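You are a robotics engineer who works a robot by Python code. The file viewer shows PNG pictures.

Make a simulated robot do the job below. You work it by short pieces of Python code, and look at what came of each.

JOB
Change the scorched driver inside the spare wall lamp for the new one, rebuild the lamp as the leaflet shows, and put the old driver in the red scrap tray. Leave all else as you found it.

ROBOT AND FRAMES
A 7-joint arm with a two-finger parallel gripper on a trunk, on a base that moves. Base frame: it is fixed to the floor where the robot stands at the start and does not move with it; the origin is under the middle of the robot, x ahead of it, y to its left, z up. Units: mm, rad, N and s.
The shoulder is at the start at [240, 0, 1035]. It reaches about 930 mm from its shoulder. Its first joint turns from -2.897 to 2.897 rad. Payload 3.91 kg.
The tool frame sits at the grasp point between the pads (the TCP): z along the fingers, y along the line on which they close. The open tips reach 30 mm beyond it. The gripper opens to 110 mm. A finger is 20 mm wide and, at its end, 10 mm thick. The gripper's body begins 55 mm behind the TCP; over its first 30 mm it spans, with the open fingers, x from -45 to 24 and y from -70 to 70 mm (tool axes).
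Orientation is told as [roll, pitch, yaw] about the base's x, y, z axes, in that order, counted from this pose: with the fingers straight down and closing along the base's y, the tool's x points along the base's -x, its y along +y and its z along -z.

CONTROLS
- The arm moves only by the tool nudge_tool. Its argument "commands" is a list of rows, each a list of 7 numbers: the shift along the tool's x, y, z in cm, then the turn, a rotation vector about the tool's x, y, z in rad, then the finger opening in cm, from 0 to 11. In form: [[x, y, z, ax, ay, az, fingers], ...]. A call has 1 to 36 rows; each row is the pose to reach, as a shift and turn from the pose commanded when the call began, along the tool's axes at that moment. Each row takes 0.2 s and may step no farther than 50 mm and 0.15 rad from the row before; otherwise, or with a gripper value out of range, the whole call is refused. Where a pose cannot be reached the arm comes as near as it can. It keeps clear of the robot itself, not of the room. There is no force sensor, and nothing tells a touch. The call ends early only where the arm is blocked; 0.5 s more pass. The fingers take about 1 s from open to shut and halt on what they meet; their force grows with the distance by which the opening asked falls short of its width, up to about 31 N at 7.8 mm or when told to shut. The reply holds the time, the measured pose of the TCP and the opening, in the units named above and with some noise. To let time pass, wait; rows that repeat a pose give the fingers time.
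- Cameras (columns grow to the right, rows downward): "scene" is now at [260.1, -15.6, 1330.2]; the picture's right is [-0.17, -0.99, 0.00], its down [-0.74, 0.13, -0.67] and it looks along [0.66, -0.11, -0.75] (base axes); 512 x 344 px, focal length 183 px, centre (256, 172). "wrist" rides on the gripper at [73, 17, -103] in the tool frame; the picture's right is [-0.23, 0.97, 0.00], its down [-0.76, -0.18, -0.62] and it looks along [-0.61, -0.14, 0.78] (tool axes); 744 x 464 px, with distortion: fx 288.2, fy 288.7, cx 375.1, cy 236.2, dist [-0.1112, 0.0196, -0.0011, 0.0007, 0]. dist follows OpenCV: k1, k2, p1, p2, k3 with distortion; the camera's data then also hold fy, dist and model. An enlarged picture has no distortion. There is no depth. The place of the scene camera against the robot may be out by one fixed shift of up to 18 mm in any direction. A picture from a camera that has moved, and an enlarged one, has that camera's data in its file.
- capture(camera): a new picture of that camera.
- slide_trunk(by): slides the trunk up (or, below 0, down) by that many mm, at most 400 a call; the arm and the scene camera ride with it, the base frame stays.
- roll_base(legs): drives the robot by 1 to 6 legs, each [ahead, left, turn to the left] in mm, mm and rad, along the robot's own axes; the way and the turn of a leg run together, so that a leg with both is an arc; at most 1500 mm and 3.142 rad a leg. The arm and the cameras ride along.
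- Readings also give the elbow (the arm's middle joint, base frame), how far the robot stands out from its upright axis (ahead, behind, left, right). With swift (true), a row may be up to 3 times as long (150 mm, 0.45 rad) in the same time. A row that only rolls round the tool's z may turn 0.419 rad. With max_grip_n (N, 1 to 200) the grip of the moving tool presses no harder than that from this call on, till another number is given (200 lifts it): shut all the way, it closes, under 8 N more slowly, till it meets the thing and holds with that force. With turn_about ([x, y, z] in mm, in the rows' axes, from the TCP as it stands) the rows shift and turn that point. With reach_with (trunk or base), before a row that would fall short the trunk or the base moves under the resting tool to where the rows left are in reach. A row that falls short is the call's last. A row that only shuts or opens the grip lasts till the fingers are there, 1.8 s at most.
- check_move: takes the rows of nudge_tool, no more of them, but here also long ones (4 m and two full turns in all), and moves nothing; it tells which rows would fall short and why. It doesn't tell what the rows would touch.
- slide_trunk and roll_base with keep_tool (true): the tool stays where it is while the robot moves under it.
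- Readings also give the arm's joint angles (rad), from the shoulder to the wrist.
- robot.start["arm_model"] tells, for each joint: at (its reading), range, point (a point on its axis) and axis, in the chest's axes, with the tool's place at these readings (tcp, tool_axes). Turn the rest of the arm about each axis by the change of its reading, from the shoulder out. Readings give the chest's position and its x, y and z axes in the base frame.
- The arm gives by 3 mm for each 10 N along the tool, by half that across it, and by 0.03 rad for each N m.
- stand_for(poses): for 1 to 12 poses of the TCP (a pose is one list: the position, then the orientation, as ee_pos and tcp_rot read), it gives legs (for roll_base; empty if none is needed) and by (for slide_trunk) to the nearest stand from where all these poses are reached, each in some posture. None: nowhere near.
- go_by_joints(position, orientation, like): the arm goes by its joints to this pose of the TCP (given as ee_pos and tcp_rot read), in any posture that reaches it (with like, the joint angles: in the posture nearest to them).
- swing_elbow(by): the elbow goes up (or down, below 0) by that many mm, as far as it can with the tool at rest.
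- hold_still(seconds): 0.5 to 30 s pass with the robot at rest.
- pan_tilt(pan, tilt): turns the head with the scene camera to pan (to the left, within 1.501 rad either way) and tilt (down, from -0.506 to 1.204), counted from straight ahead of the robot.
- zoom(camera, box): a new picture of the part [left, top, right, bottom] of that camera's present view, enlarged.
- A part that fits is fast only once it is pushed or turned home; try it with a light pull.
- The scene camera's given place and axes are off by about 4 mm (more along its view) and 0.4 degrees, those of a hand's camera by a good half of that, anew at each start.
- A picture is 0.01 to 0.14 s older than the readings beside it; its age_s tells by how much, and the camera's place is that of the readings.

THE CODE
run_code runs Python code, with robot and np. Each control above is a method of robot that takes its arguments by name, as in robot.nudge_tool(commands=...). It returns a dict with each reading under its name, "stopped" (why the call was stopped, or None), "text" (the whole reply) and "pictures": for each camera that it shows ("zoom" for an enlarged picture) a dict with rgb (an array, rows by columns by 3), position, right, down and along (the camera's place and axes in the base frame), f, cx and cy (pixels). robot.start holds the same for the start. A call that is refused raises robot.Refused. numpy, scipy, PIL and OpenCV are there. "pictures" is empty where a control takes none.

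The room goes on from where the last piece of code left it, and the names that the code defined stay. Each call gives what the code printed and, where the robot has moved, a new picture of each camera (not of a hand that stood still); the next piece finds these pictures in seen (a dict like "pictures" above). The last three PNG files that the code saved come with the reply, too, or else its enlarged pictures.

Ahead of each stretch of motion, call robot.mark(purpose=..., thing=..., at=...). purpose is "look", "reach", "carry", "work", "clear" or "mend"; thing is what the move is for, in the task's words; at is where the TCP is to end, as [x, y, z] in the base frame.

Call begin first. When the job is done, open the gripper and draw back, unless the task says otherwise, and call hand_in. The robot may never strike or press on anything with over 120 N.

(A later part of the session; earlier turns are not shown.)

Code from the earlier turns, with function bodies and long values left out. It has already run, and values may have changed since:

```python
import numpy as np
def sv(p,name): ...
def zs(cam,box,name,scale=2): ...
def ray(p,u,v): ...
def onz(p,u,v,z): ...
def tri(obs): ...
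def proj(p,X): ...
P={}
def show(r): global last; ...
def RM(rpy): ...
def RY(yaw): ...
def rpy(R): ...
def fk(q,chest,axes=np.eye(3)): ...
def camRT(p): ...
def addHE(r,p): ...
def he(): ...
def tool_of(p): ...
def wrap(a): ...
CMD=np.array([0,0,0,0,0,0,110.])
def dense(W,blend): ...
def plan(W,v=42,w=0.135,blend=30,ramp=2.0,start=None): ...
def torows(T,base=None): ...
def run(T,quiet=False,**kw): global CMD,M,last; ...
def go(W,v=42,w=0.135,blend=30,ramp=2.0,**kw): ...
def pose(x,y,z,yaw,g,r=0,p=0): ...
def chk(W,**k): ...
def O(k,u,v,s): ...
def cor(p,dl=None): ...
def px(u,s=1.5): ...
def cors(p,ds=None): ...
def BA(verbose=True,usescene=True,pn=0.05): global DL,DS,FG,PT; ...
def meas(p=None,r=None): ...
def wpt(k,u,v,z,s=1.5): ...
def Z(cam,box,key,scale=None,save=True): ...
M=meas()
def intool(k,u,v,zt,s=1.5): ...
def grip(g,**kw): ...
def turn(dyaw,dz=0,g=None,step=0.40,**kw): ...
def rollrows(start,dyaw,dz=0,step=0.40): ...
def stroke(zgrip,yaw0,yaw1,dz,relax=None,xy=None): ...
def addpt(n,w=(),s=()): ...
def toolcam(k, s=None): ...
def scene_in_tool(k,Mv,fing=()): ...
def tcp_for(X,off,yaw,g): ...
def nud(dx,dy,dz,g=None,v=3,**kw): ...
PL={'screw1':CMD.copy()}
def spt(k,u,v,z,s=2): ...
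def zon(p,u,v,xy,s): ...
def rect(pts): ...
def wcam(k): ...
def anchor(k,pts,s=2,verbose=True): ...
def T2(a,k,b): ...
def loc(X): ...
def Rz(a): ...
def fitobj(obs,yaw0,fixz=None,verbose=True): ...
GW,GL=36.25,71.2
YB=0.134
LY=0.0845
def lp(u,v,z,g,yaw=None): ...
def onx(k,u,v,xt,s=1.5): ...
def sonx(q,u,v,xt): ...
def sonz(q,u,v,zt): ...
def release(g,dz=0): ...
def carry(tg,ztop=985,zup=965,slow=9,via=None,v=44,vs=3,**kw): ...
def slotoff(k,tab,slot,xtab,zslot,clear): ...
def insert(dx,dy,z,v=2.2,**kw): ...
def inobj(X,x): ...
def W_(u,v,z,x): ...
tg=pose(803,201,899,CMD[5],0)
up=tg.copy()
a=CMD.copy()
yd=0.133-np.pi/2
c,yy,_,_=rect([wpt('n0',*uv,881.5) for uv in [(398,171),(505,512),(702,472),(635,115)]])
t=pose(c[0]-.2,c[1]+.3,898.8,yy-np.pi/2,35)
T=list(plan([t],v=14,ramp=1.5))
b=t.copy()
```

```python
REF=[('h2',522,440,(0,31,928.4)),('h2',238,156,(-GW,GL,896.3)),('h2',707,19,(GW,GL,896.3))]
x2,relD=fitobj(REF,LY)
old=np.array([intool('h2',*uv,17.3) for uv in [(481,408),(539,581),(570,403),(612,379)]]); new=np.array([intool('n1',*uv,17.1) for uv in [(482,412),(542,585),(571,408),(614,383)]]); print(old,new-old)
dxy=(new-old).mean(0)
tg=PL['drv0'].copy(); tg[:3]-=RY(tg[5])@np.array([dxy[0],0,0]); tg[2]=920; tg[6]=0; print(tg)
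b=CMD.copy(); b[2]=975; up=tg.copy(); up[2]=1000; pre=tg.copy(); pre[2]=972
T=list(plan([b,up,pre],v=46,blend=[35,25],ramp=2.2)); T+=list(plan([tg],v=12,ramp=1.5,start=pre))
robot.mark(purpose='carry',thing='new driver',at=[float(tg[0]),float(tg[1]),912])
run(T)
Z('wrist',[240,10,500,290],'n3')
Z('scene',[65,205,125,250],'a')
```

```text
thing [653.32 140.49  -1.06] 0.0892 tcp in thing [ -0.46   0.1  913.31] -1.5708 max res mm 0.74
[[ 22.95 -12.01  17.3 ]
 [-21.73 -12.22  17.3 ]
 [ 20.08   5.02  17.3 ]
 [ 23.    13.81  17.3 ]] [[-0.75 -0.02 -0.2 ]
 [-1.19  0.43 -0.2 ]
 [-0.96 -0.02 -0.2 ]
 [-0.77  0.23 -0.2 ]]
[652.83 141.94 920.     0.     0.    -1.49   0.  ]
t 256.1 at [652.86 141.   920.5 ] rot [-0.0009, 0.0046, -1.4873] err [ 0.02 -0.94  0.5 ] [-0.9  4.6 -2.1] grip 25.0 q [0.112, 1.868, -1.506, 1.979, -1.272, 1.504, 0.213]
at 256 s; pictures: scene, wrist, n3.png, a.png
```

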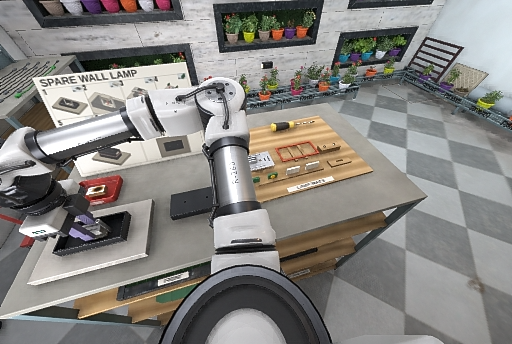

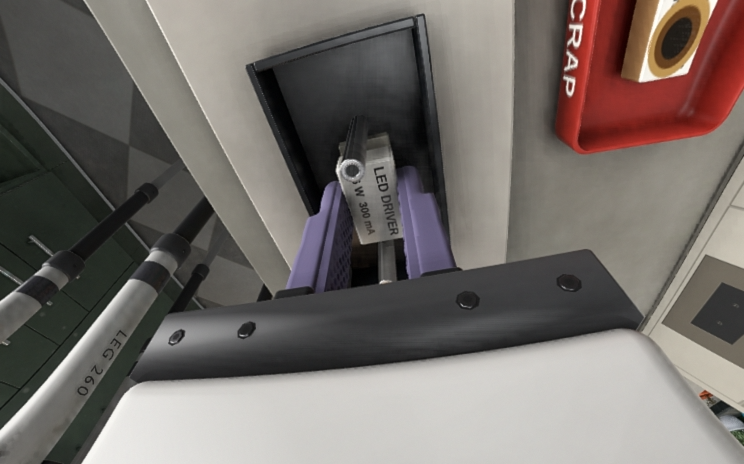

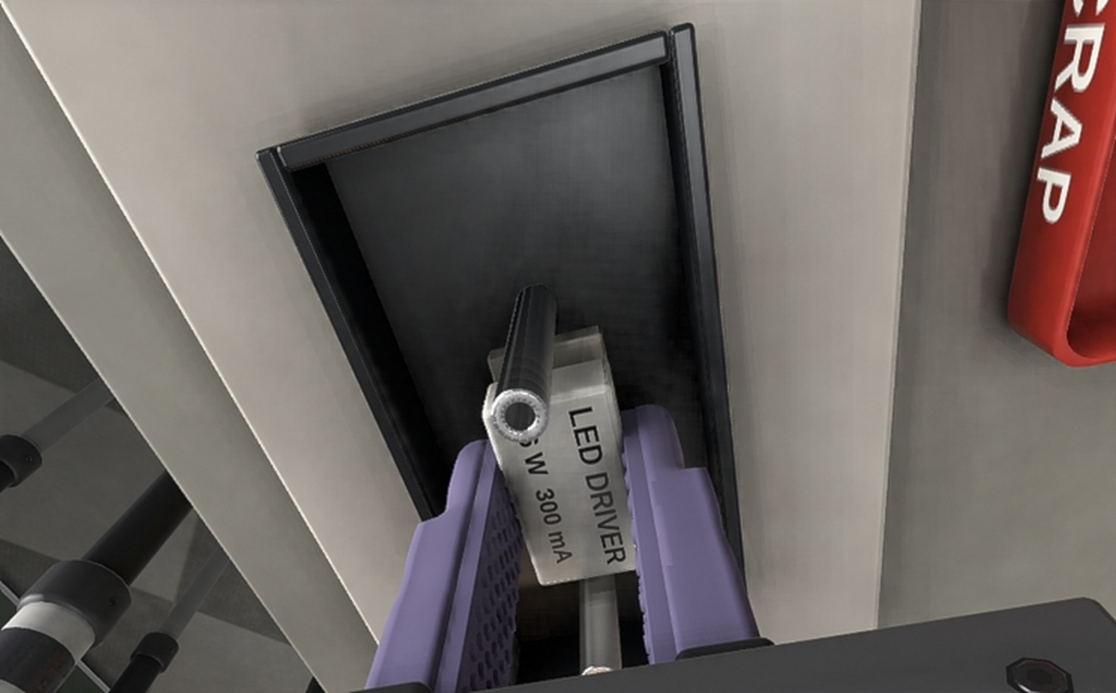

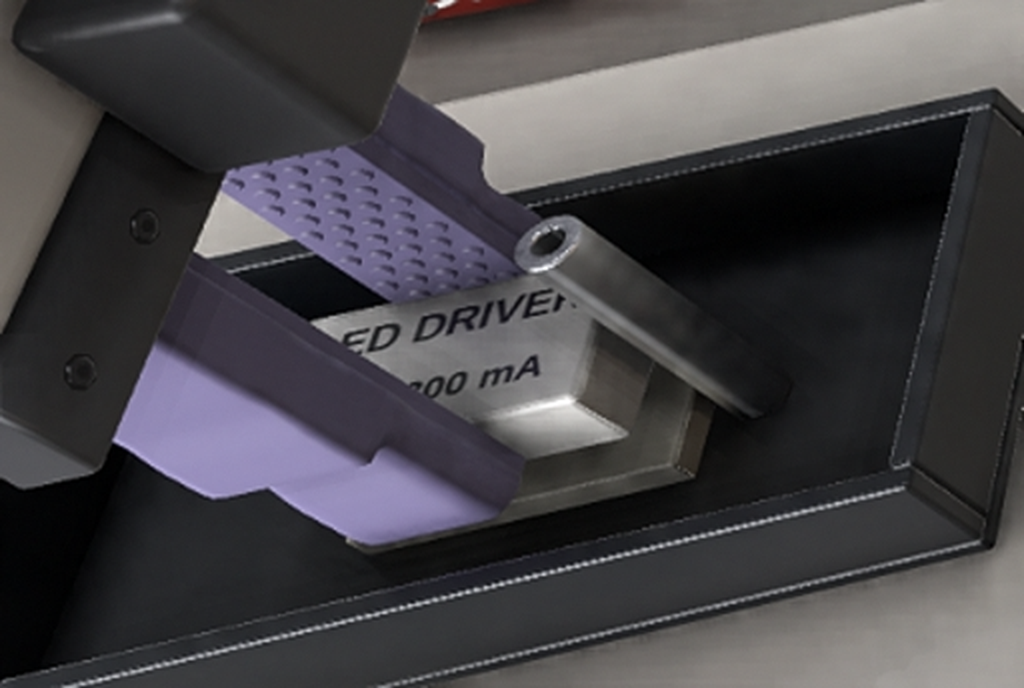

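```python
x3,rel=fitobj([('n3',519,414,(0,31,928.4)),('n3',256,153,(-GW,GL,896.3)),('n3',692,23,(GW,GL,896.3))],LY)
def lampdelta(obsA,obsB):
    pass
print('want',relD[:2]+[0,0.9],'have',rel[:2])
```

```text
thing [652.57 140.76  -1.49] 0.087 tcp in thing [  0.31   0.22 921.99] -1.5743 max res mm 0.52
want [-0.46  1.  ] have [0.31 0.22]
at 256 s; pictures: none, as the robot has not moved
```

```python
nud(0.55,-0.55,-2.0,v=2.5)
Z('wrist',[240,10,500,290],'n3')
```

```text
t 256.6 at [652.2  141.77 917.88] rot [-0.0006, 0.0038, -1.4867] err [-0.04 -0.67 -0.12] [-0.6  3.8 -1.5] grip 25.0 q [0.108, 1.866, -1.511, 1.979, -1.278, 1.503, 0.216]
at 257 s; pictures: scene, wrist, n3.png
```

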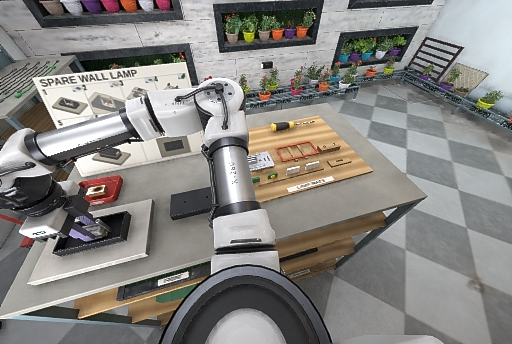

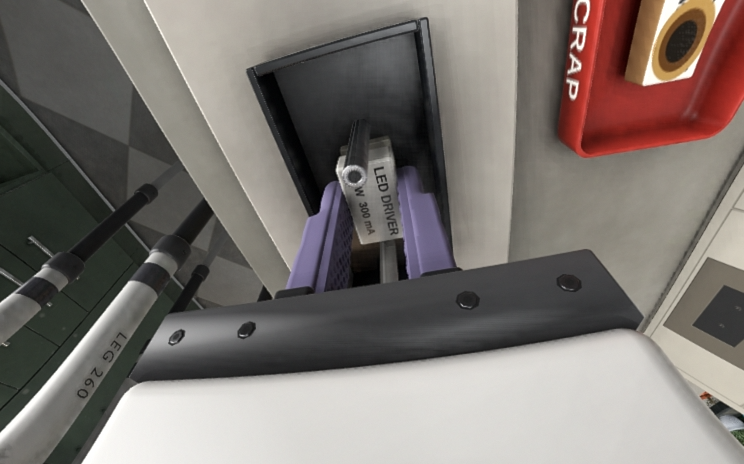

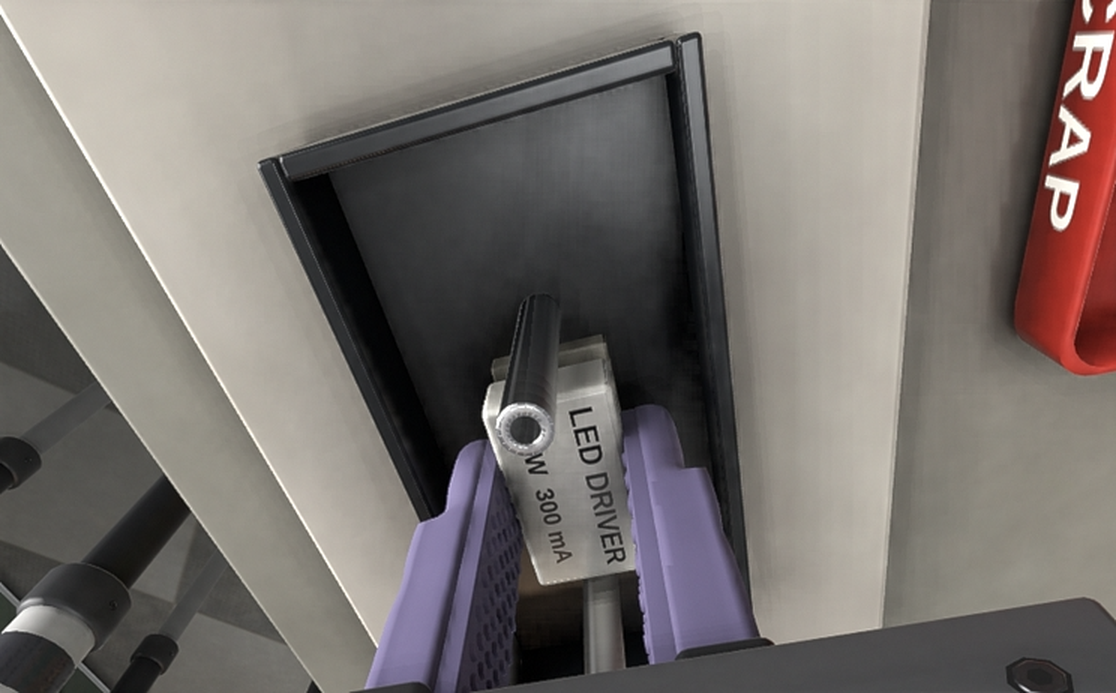

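```python
x3,rel=fitobj([('n3',525,429,(0,31,928.4)),('n3',258,163,(-GW,GL,896.3)),('n3',700,32,(GW,GL,896.3))],LY)
e=relD[:2]+[0,0.9]-rel[:2]; print(e)
robot.mark(purpose='work',thing='new driver',at=[652.5,141.7,912])
if np.abs(e).max()<0.7:
    insert(e[1]*.5,e[0]*.5,911.5,v=1.6)
    Z('wrist',[240,10,500,290],'n4')
    Z('scene',[65,205,125,250],'a')
```

```text
thing [652.79 140.25  -1.45] 0.0884 tcp in thing [ -0.45   1.56 919.32] -1.575 max res mm 0.66
[-0.01 -0.56]
t 258.0 at [652.51 140.9  914.69] rot [0.0016, 0.0044, -1.4853] err [ 0.26 -1.26  3.19] [ 1.6  4.4 -0.1] grip 25.0 q [0.108, 1.861, -1.518, 1.984, -1.286, 1.496, 0.218]
at 258 s; pictures: scene, wrist, n4.png, a.png
```

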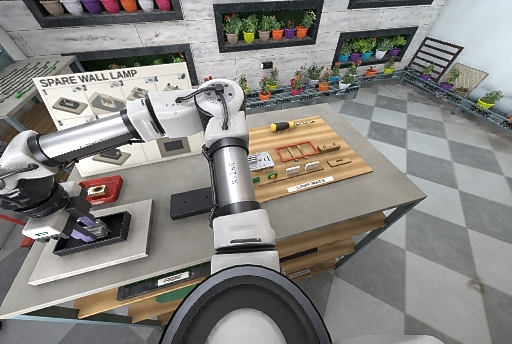

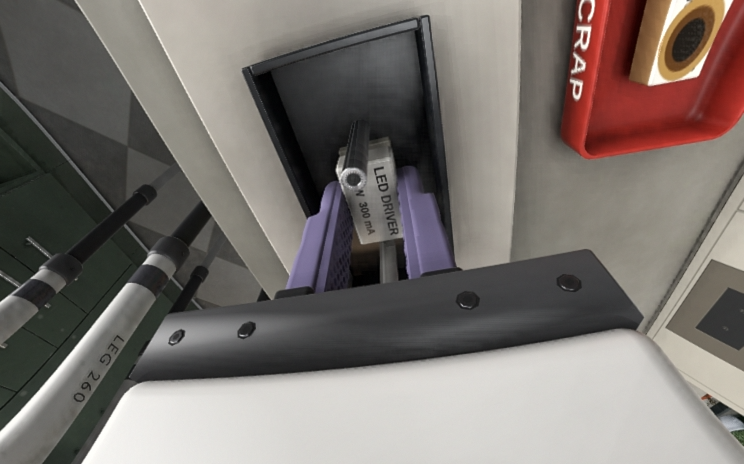

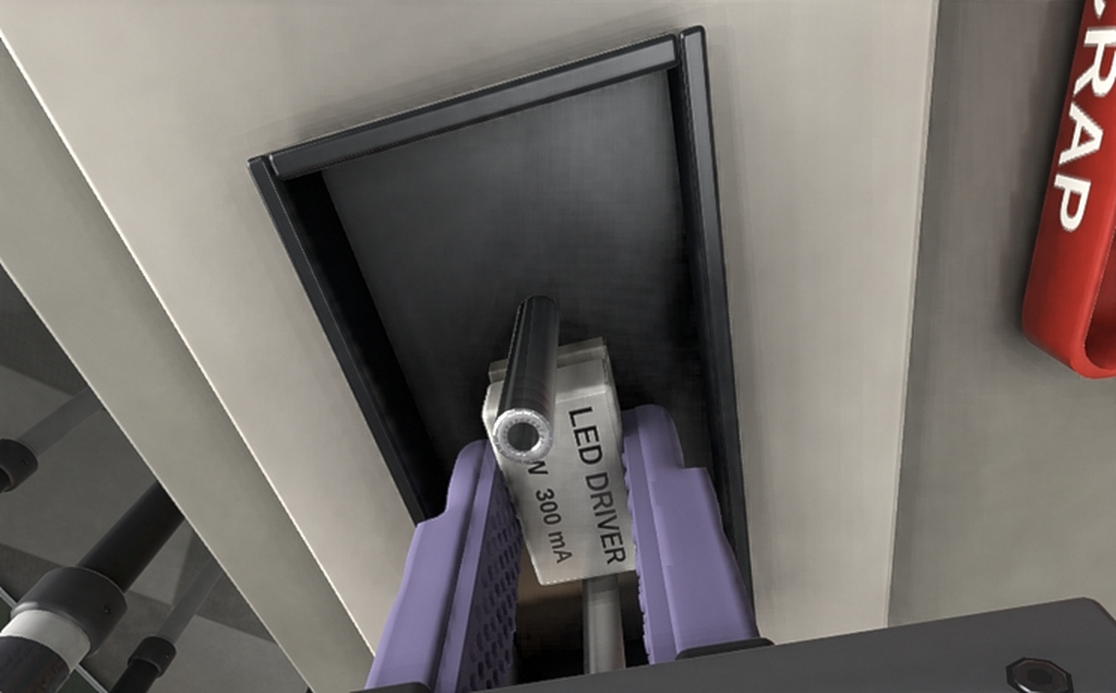

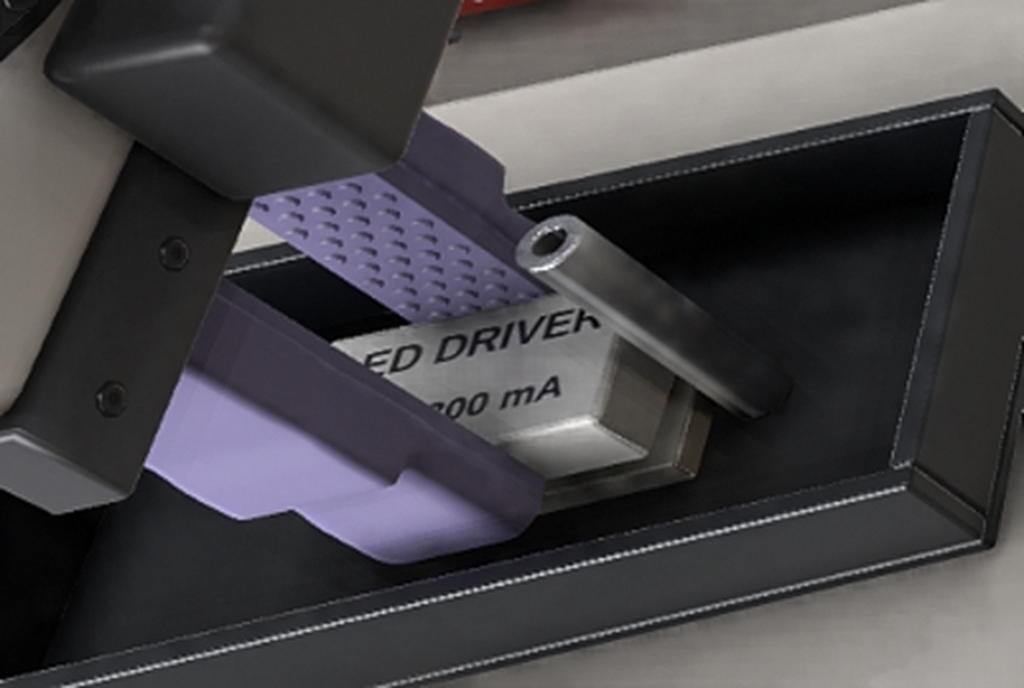

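```python
insert(0,0,907.3,v=1.4)
Z('wrist',[240,10,500,290],'n4')
Z('scene',[65,205,125,250],'a')
```

```text
t 259.0 at [652.49 141.89 912.02] rot [0.0021, 0.0047, -1.4882] err [ 0.23 -0.27  4.72] [ 2.1  4.7 -3. ] grip 25.0 q [0.108, 1.859, -1.525, 1.986, -1.292, 1.492, 0.22]
at 259 s; pictures: scene, wrist, n4.png, a.png
```

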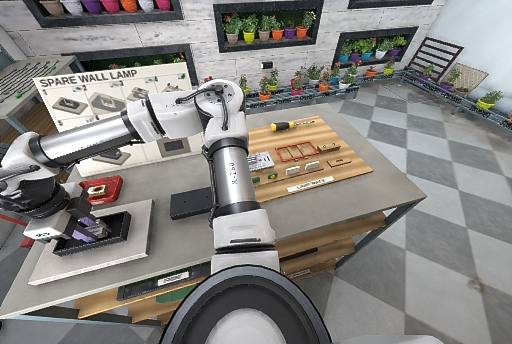

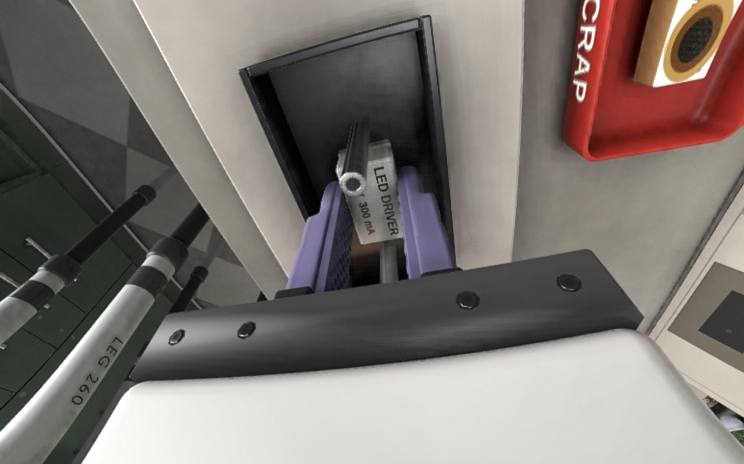

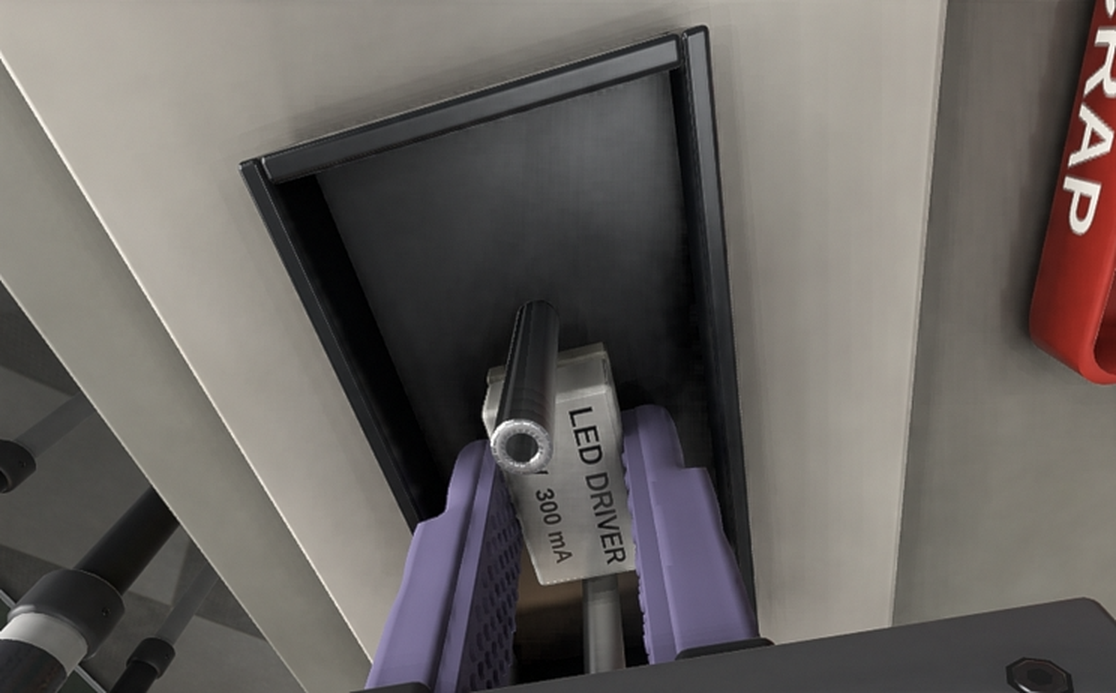

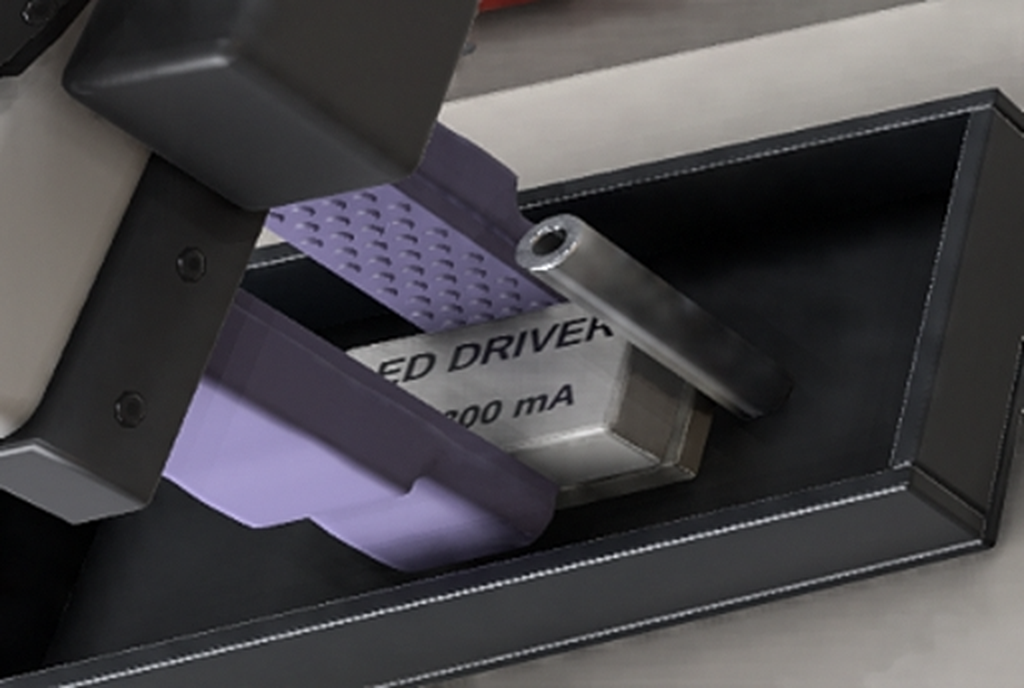

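```python
insert(0,0,914.4,v=2.5)
Z('wrist',[240,10,500,290],'n5')
for k,a,b,c in [('n4',(521,447),(239,163),(707,26))]: fitobj([(k,*a,(0,31,928.4)),(k,*b,(-GW,GL,896.3)),(k,*c,(GW,GL,896.3))],LY)
```

```text
t 259.8 at [652.37 141.82 911.88] rot [-0.0021, 0.0028, -1.4859] err [ 0.11 -0.34 -2.52] [-2.1  2.8 -0.7] grip 25.0 q [0.108, 1.859, -1.524, 1.986, -1.286, 1.494, 0.218]
thing [652.87 141.02  -0.36] 0.0834 tcp in thing [ -0.31   0.9  912.38] -1.5716 max res mm 0.86
at 260 s; pictures: scene, wrist, n5.png
```

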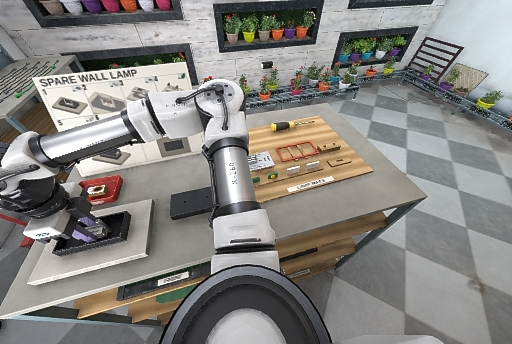

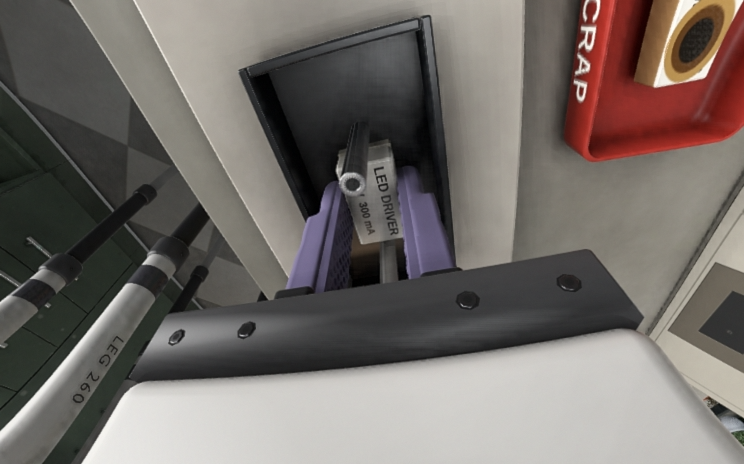

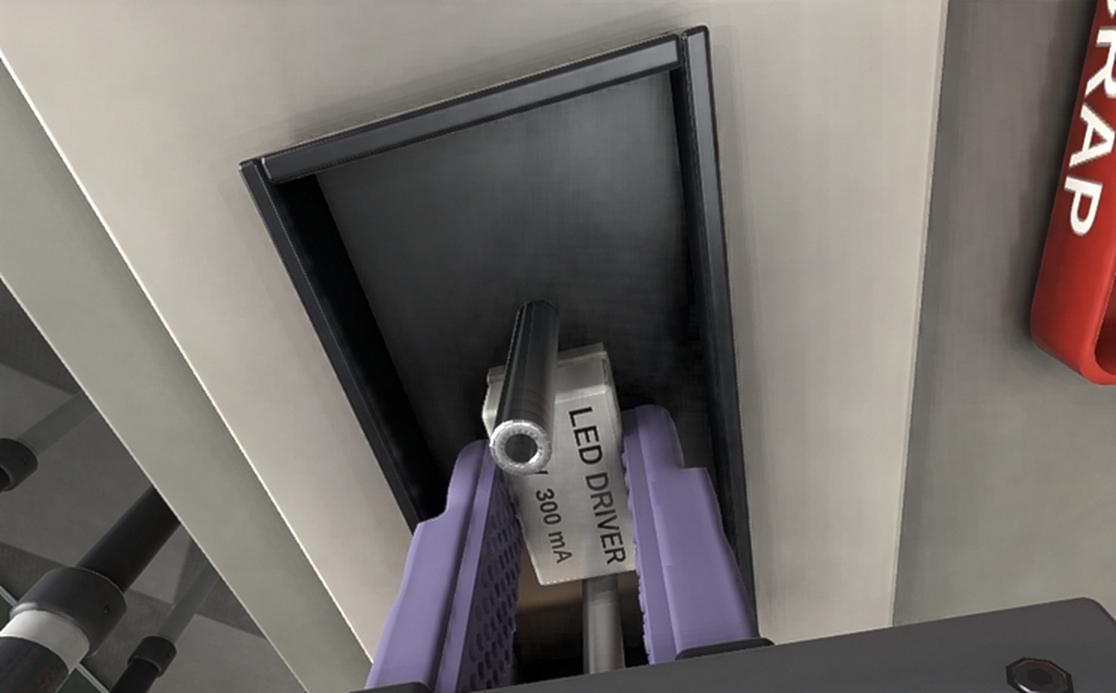

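```python
robot.mark(purpose='clear',thing='new driver',at=[652.5,142,985])
release(34,-2.2)
a=CMD.copy(); a[2]=950
T=list(plan([a],v=18,ramp=1.5)); b=a.copy(); b[2]=990
tg=PL['plate'].copy(); tg[2]=905.7; tg[6]=34; up=tg.copy(); up[2]=975; pre=tg.copy(); pre[2]=930
T+=list(plan([b,up,pre],v=44,blend=[25,35],ramp=2.0,start=a))
robot.mark(purpose='reach',thing='carrier plate of the lamp',at=tg[:3].tolist())
run(T)
Z('wrist',[240,10,500,280],'f4')
Z('scene',[45,195,135,255],'s15')
```

```text
t 265.0 at [ 843.65 -296.08  930.08] rot [0.0006, 0.002, -1.4347] err [-0.24 -0.25  0.08] [0.6 2.  2.1] grip 33.9 q [1.138, 1.724, -1.412, 1.88, -1.374, 1.672, -0.944]
at 265 s; pictures: scene, wrist, f4.png, s15.png
```

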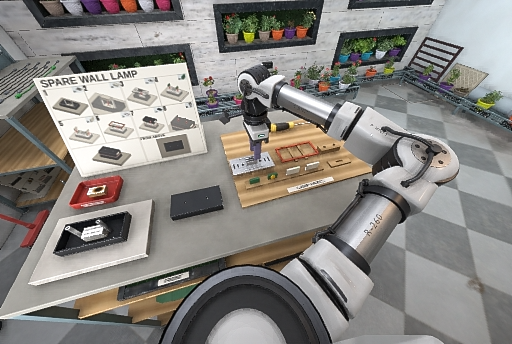

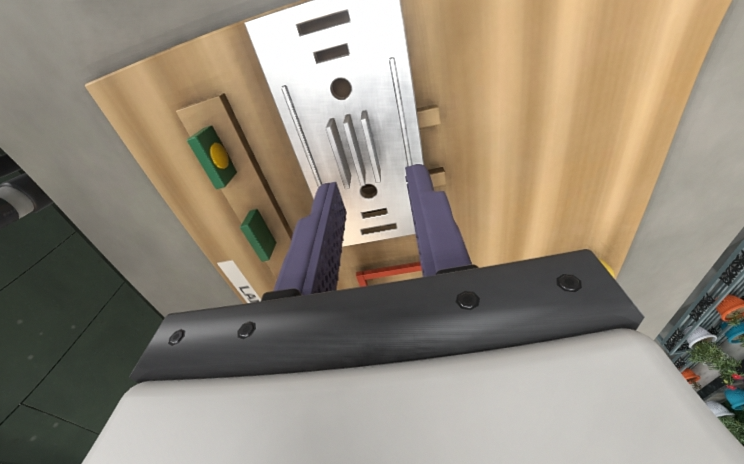

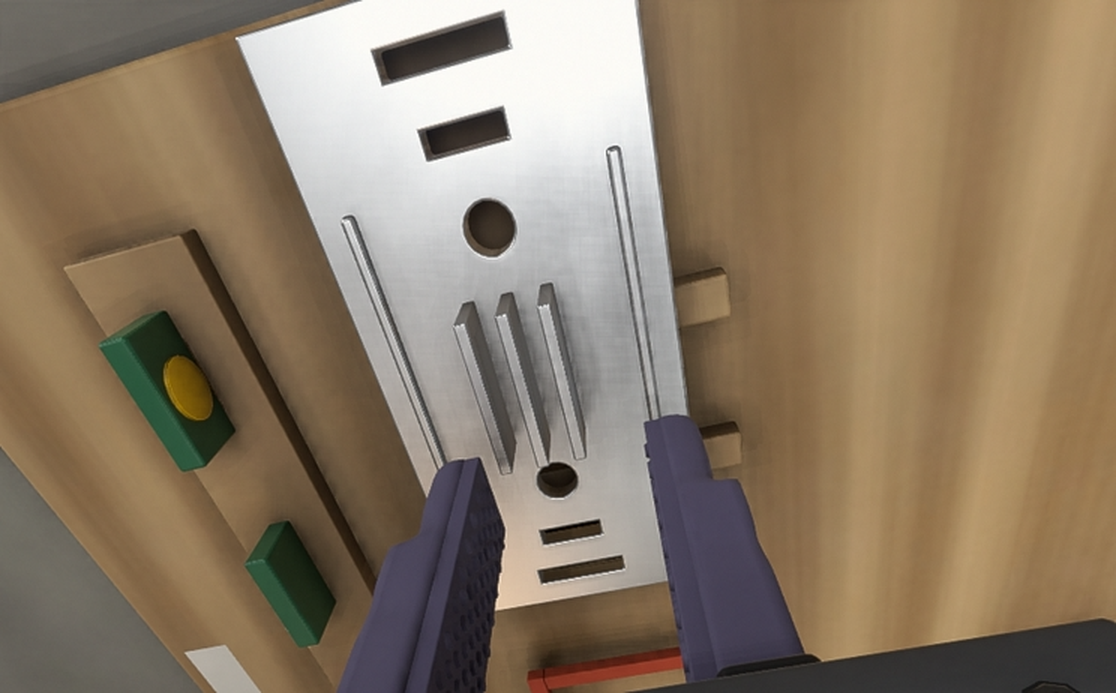

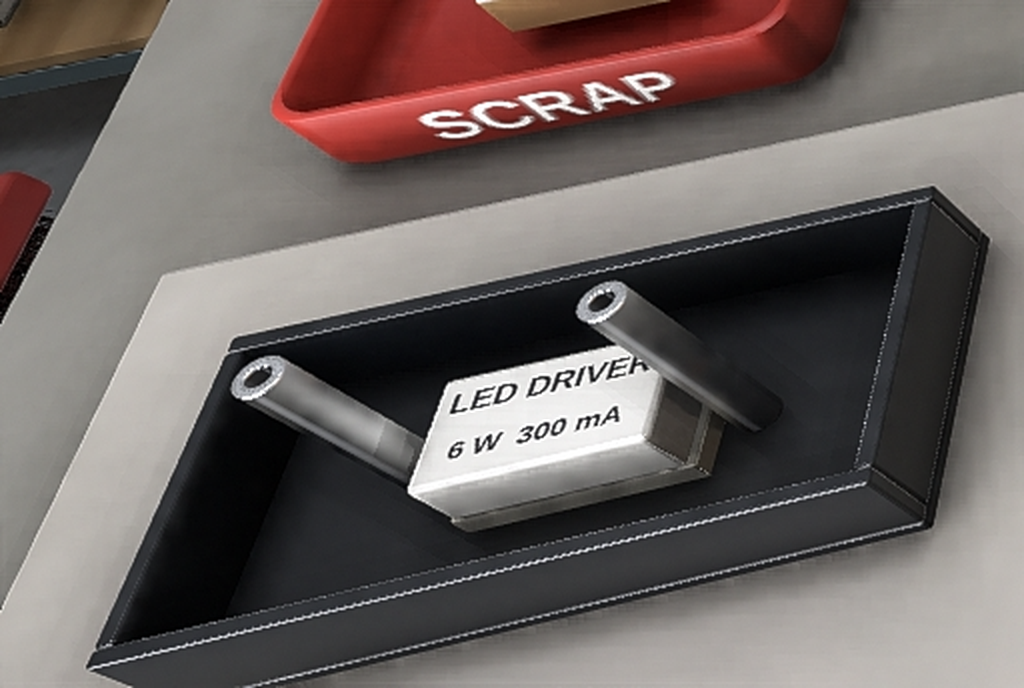

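```python
zp=873.0
PM=[((237,38),(-GW,GL,zp)),((489,227),(0,31,zp)),((557,480),(0,-31,zp)),((371,50),(-12.9,64.3,zp)),((506,11),(12.9,64.3,zp)),((541,585),(-12.9,-64.3,zp)),((626,570),(12.9,-64.3,zp))]
xq,rel=fitobj([('f4',*uv,X) for uv,X in PM],YB)
print(PL['plate'])
Z('scene',[215,140,295,195],'a')
```

```text
thing [ 834.92 -280.96   -1.44] 0.1258 tcp in thing [  6.76 -16.1  931.53] -1.5606 max res mm 0.47
[ 843.89 -295.83  905.2     0.      0.     -1.44   32.  ]
at 265 s; pictures: a.png
```

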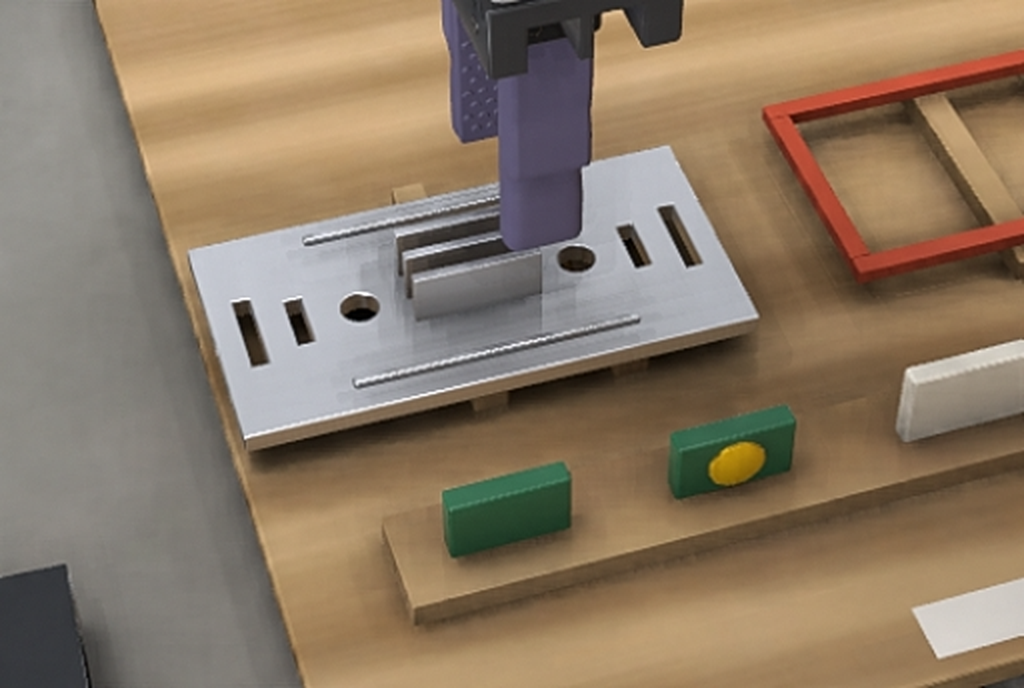

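```python
t=pose(xq[0]-.1,xq[1]+.5,905.3,xq[3]-np.pi/2,32); a=t.copy(); a[2]=924
T=list(plan([a,t],v=14,ramp=1.5,blend=4)); b=t.copy(); b[6]=0
robot.mark(purpose='reach',thing='carrier plate of the lamp',at=t[:3].tolist())
run(T+[t,b])
Z('wrist',[240,10,500,280],'f5')
```

```text
t 266.7 at [ 834.21 -280.5   904.89] rot [0.0004, 0.002, -1.4448] err [-0.61 -0.04 -0.41] [0.4 2.  0.1] grip 20.5 q [1.133, 1.698, -1.452, 1.937, -1.408, 1.632, -0.88]
at 267 s; pictures: scene, wrist, f5.png
```

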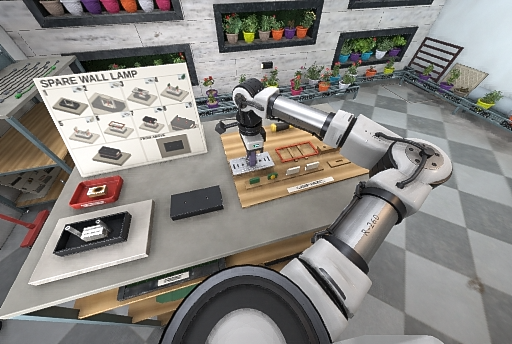

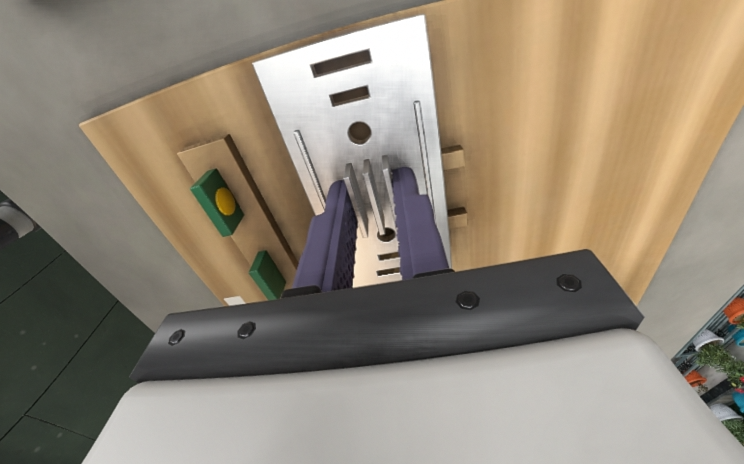

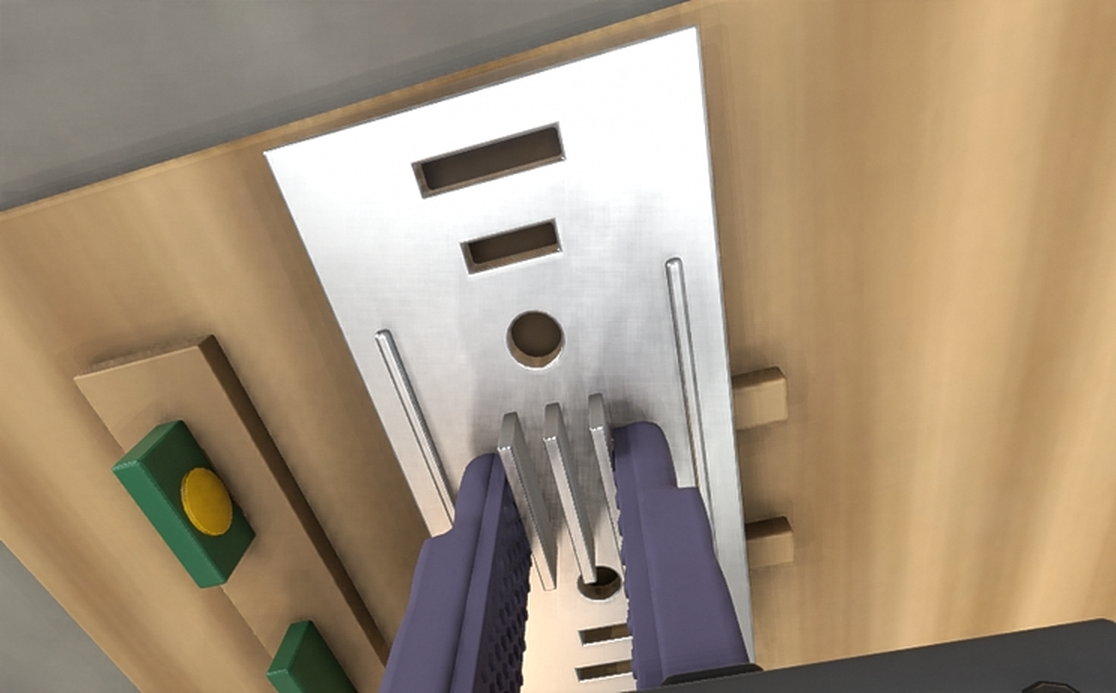

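```python
zt=32.9
old=np.array([intool('f1',*uv,zt) for uv in [(262,147),(693,19),(534,333),(598,576)]]); new=np.array([intool('f5',*uv,zt) for uv in [(264,153),(696,27),(536,340),(599,582)]]); print(old,new-old)
dxy=(new-old).mean(0)
tg=PL['plate0'].copy(); tg[:3]-=RY(tg[5])@np.array([dxy[0],dxy[1]*.5,0]); tg[2]=969.5; print(tg)
robot.mark(purpose='carry',thing='carrier plate of the lamp',at=[float(tg[0]),float(tg[1]),935])
carry(tg,ztop=985,zup=1010,slow=9)
Z('wrist',[240,10,500,280],'f6')
Z('wrist',[330,105,390,155],'f7')
Z('scene',[45,185,135,255],'a')
```

```text
[[ 71.46 -35.8   32.9 ]
 [ 71.67  36.09  32.9 ]
 [ 31.74   0.43  32.9 ]
 [-29.48   0.46  32.9 ]] [[-0.85 -0.1   0.  ]
 [-1.04  0.33  0.  ]
 [-1.39  0.03  0.  ]
 [-1.92 -0.14  0.  ]]
[652.94 142.2  969.5    0.     0.    -1.49   0.  ]
t 270.6 at [653.43 140.94 968.16] rot [-0.0031, 0.0008, -1.4812] err [ 0.49 -1.26 -1.34] [-3.1  0.8  5.3] grip 20.5 q [0.106, 1.874, -1.398, 1.932, -1.225, 1.618, 0.201]
at 271 s; pictures: scene, wrist, f6.png, f7.png, a.png
```

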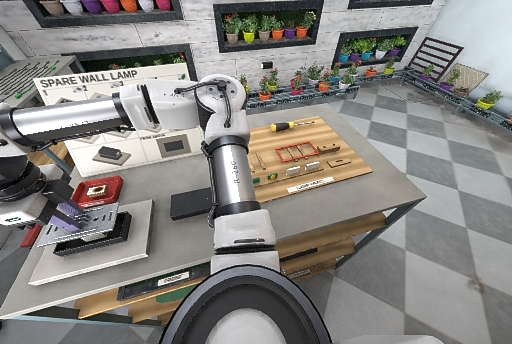

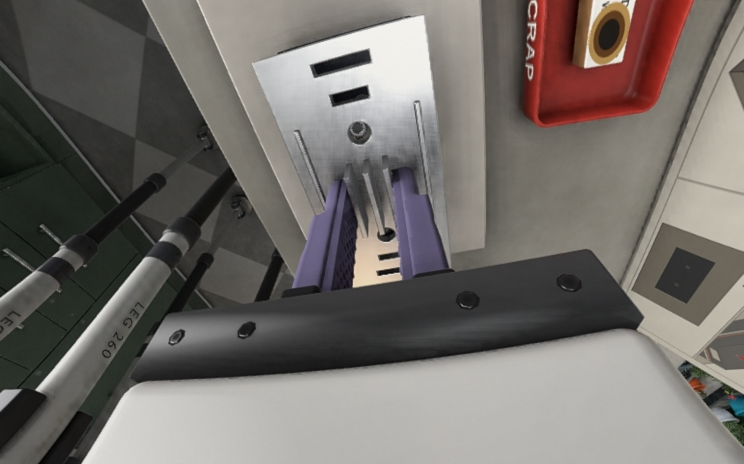

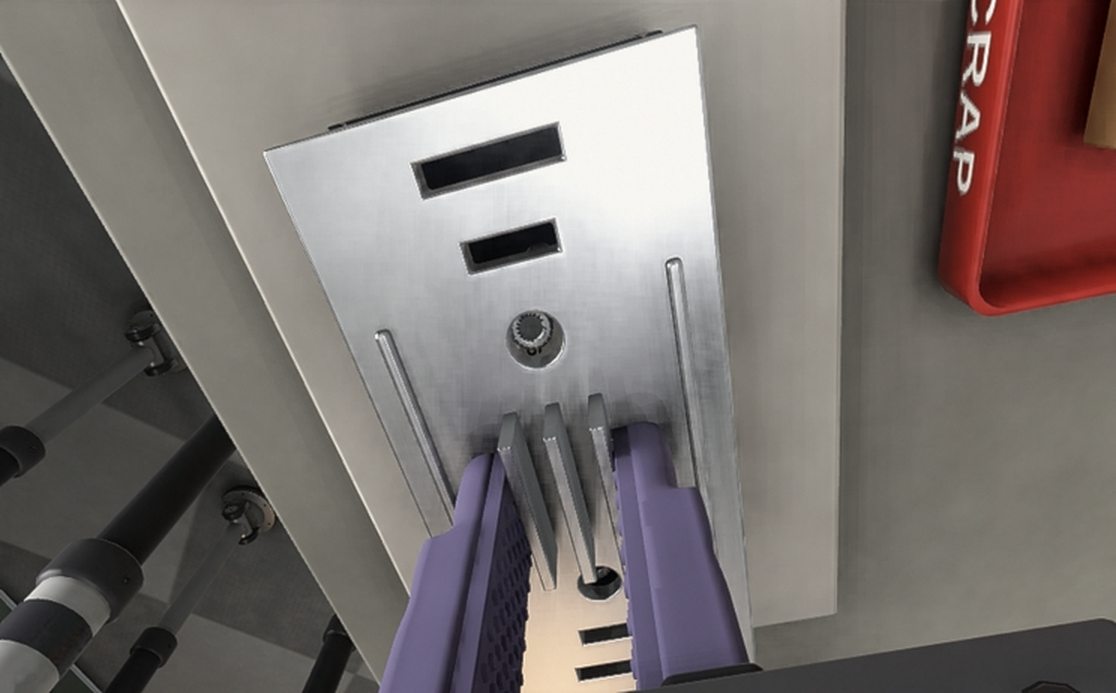

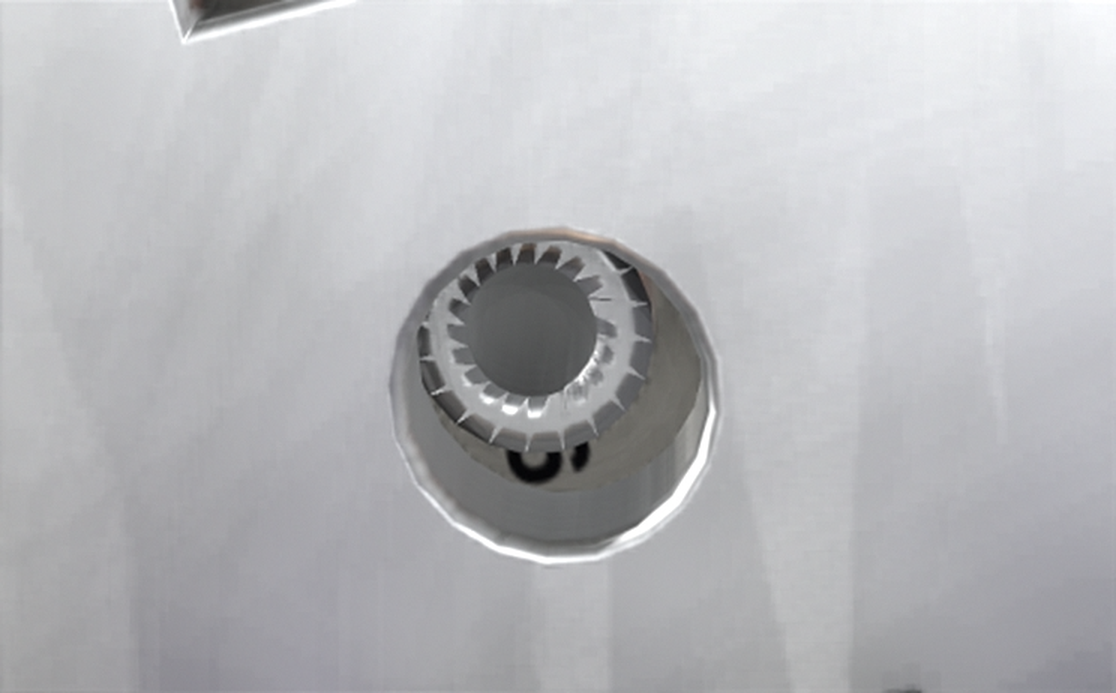

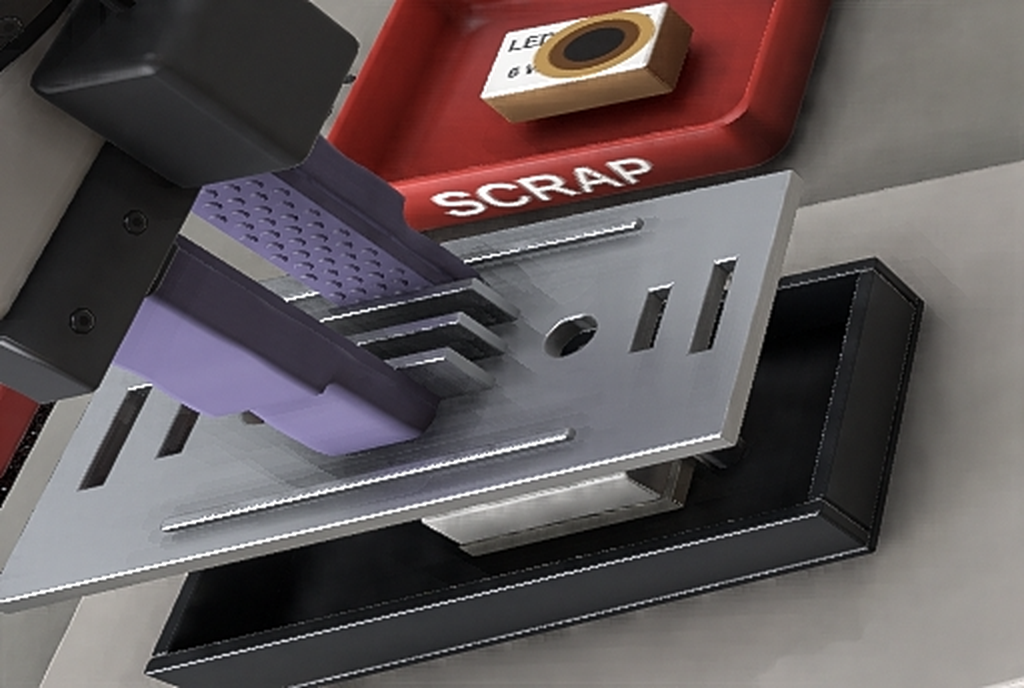

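```python
h=intool('f7',555,396,32.9); p_=intool('f7',532,330,40.3); print(h,p_,p_-h,'hole dia',np.linalg.norm(intool('f7',400,396,33.3)-intool('f7',710,396,33.3)),'post dia',np.linalg.norm(intool('f7',415,330,40.6)-intool('f7',654,330,40.6)))
# base plate's far edge in the tool frame, now and when the plate came off
for k,pts in [('f3',[(845,10),(839,600)]),('f6',[(846,10),(837,606)])]:
    zz=P[k]['M'][2]-868.4; a,b=[intool(k,*uv,zz) for uv in pts]; print(k,a,b,(b[1]-a[1])/(b[0]-a[0]))
print(intool('f3',532,320,42),intool('f3',534,333,32.9))
```

```text
[30.36  0.37 32.9 ] [30.53 -0.79 40.3 ] [ 0.17 -1.16  7.4 ] hole dia 10.915629790465488 post dia 8.777472478247713
f3 [ 64.85  79.61 102.61] [-115.09   80.34  102.61] -0.004078926111639057
f6 [64.91 78.97 99.76] [-115.39   78.75   99.76] 0.0011772071132070314
[31.59 -0.47 42.  ] [31.74  0.43 32.9 ]
at 271 s; pictures: none, as the robot has not moved
```

```python
t=CMD.copy(); t[:3]+=RY(t[5])@np.array([0,-0.95,0]); t[5]-=0.003; run([t,t])
Z('wrist',[330,105,390,155],'f7')
```

```text
t 271.1 at [652.18 140.99 969.15] rot [-0.002, -0.0006, -1.4909] err [ 0.18 -1.13 -0.35] [-2.  -0.6 -1.3] grip 20.5 q [0.106, 1.876, -1.398, 1.934, -1.223, 1.616, 0.211]
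at 271 s; pictures: scene, wrist, f7.png
```

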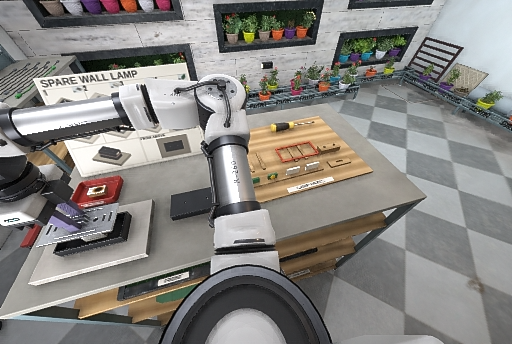

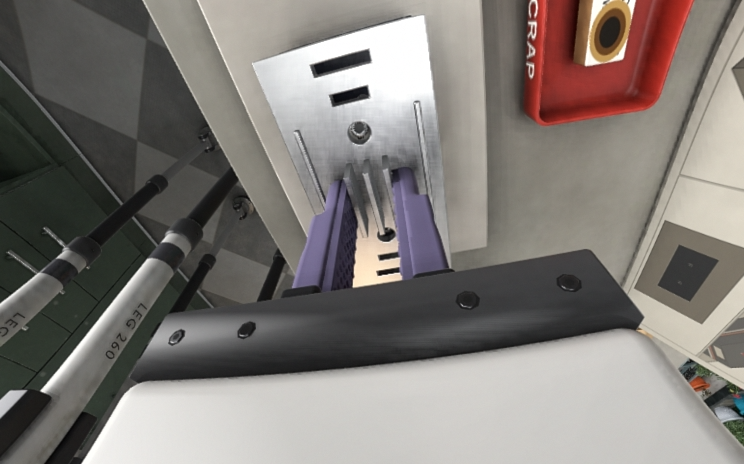

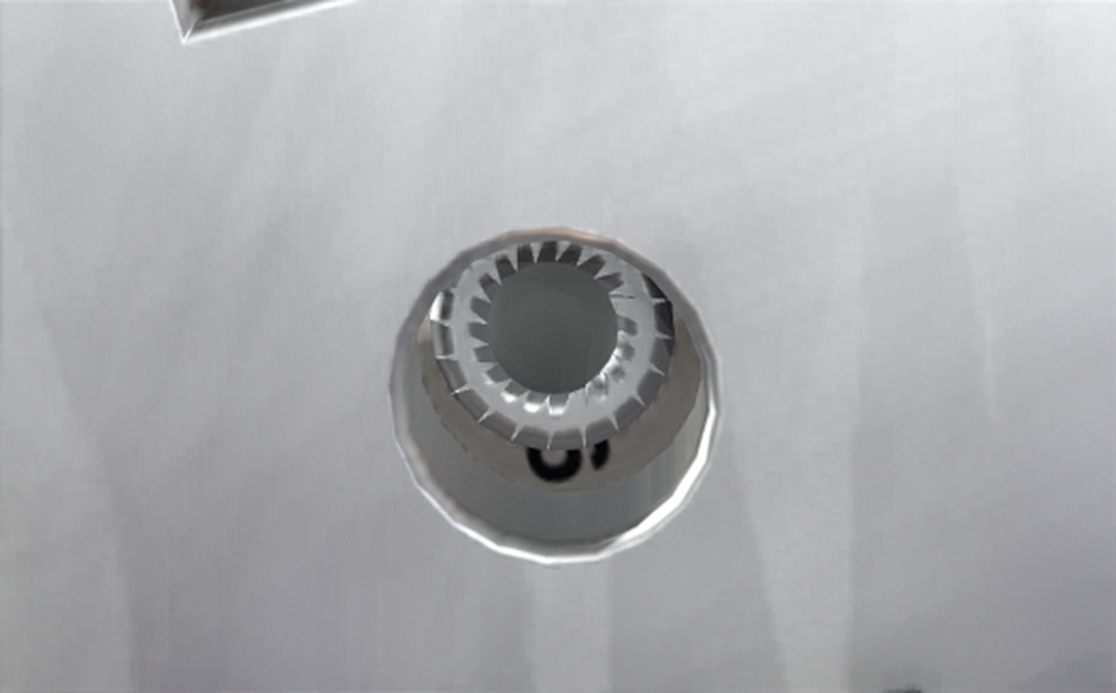

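```python
insert(0,-0.2,962,v=2.5)
if M[2]-CMD[2]<1.8:
    t=CMD.copy(); t[2]=939; t2=t.copy(); t2[2]=934.2
    run(list(plan([t],v=7,ramp=0))+list(plan([t2],v=2.5,ramp=0,start=t)))
Z('wrist',[240,10,500,280],'f8')
Z('scene',[45,195,135,255],'a')
```

```text
t 272.1 at [651.86 141.49 967.21] rot [0.0029, -0.006, -1.4922] err [ 0.06 -0.62  5.21] [ 2.9 -6.  -2.7] grip 20.5 q [0.101, 1.876, -1.407, 1.936, -1.227, 1.614, 0.215]
at 272 s; pictures: scene, wrist, f8.png, a.png
```

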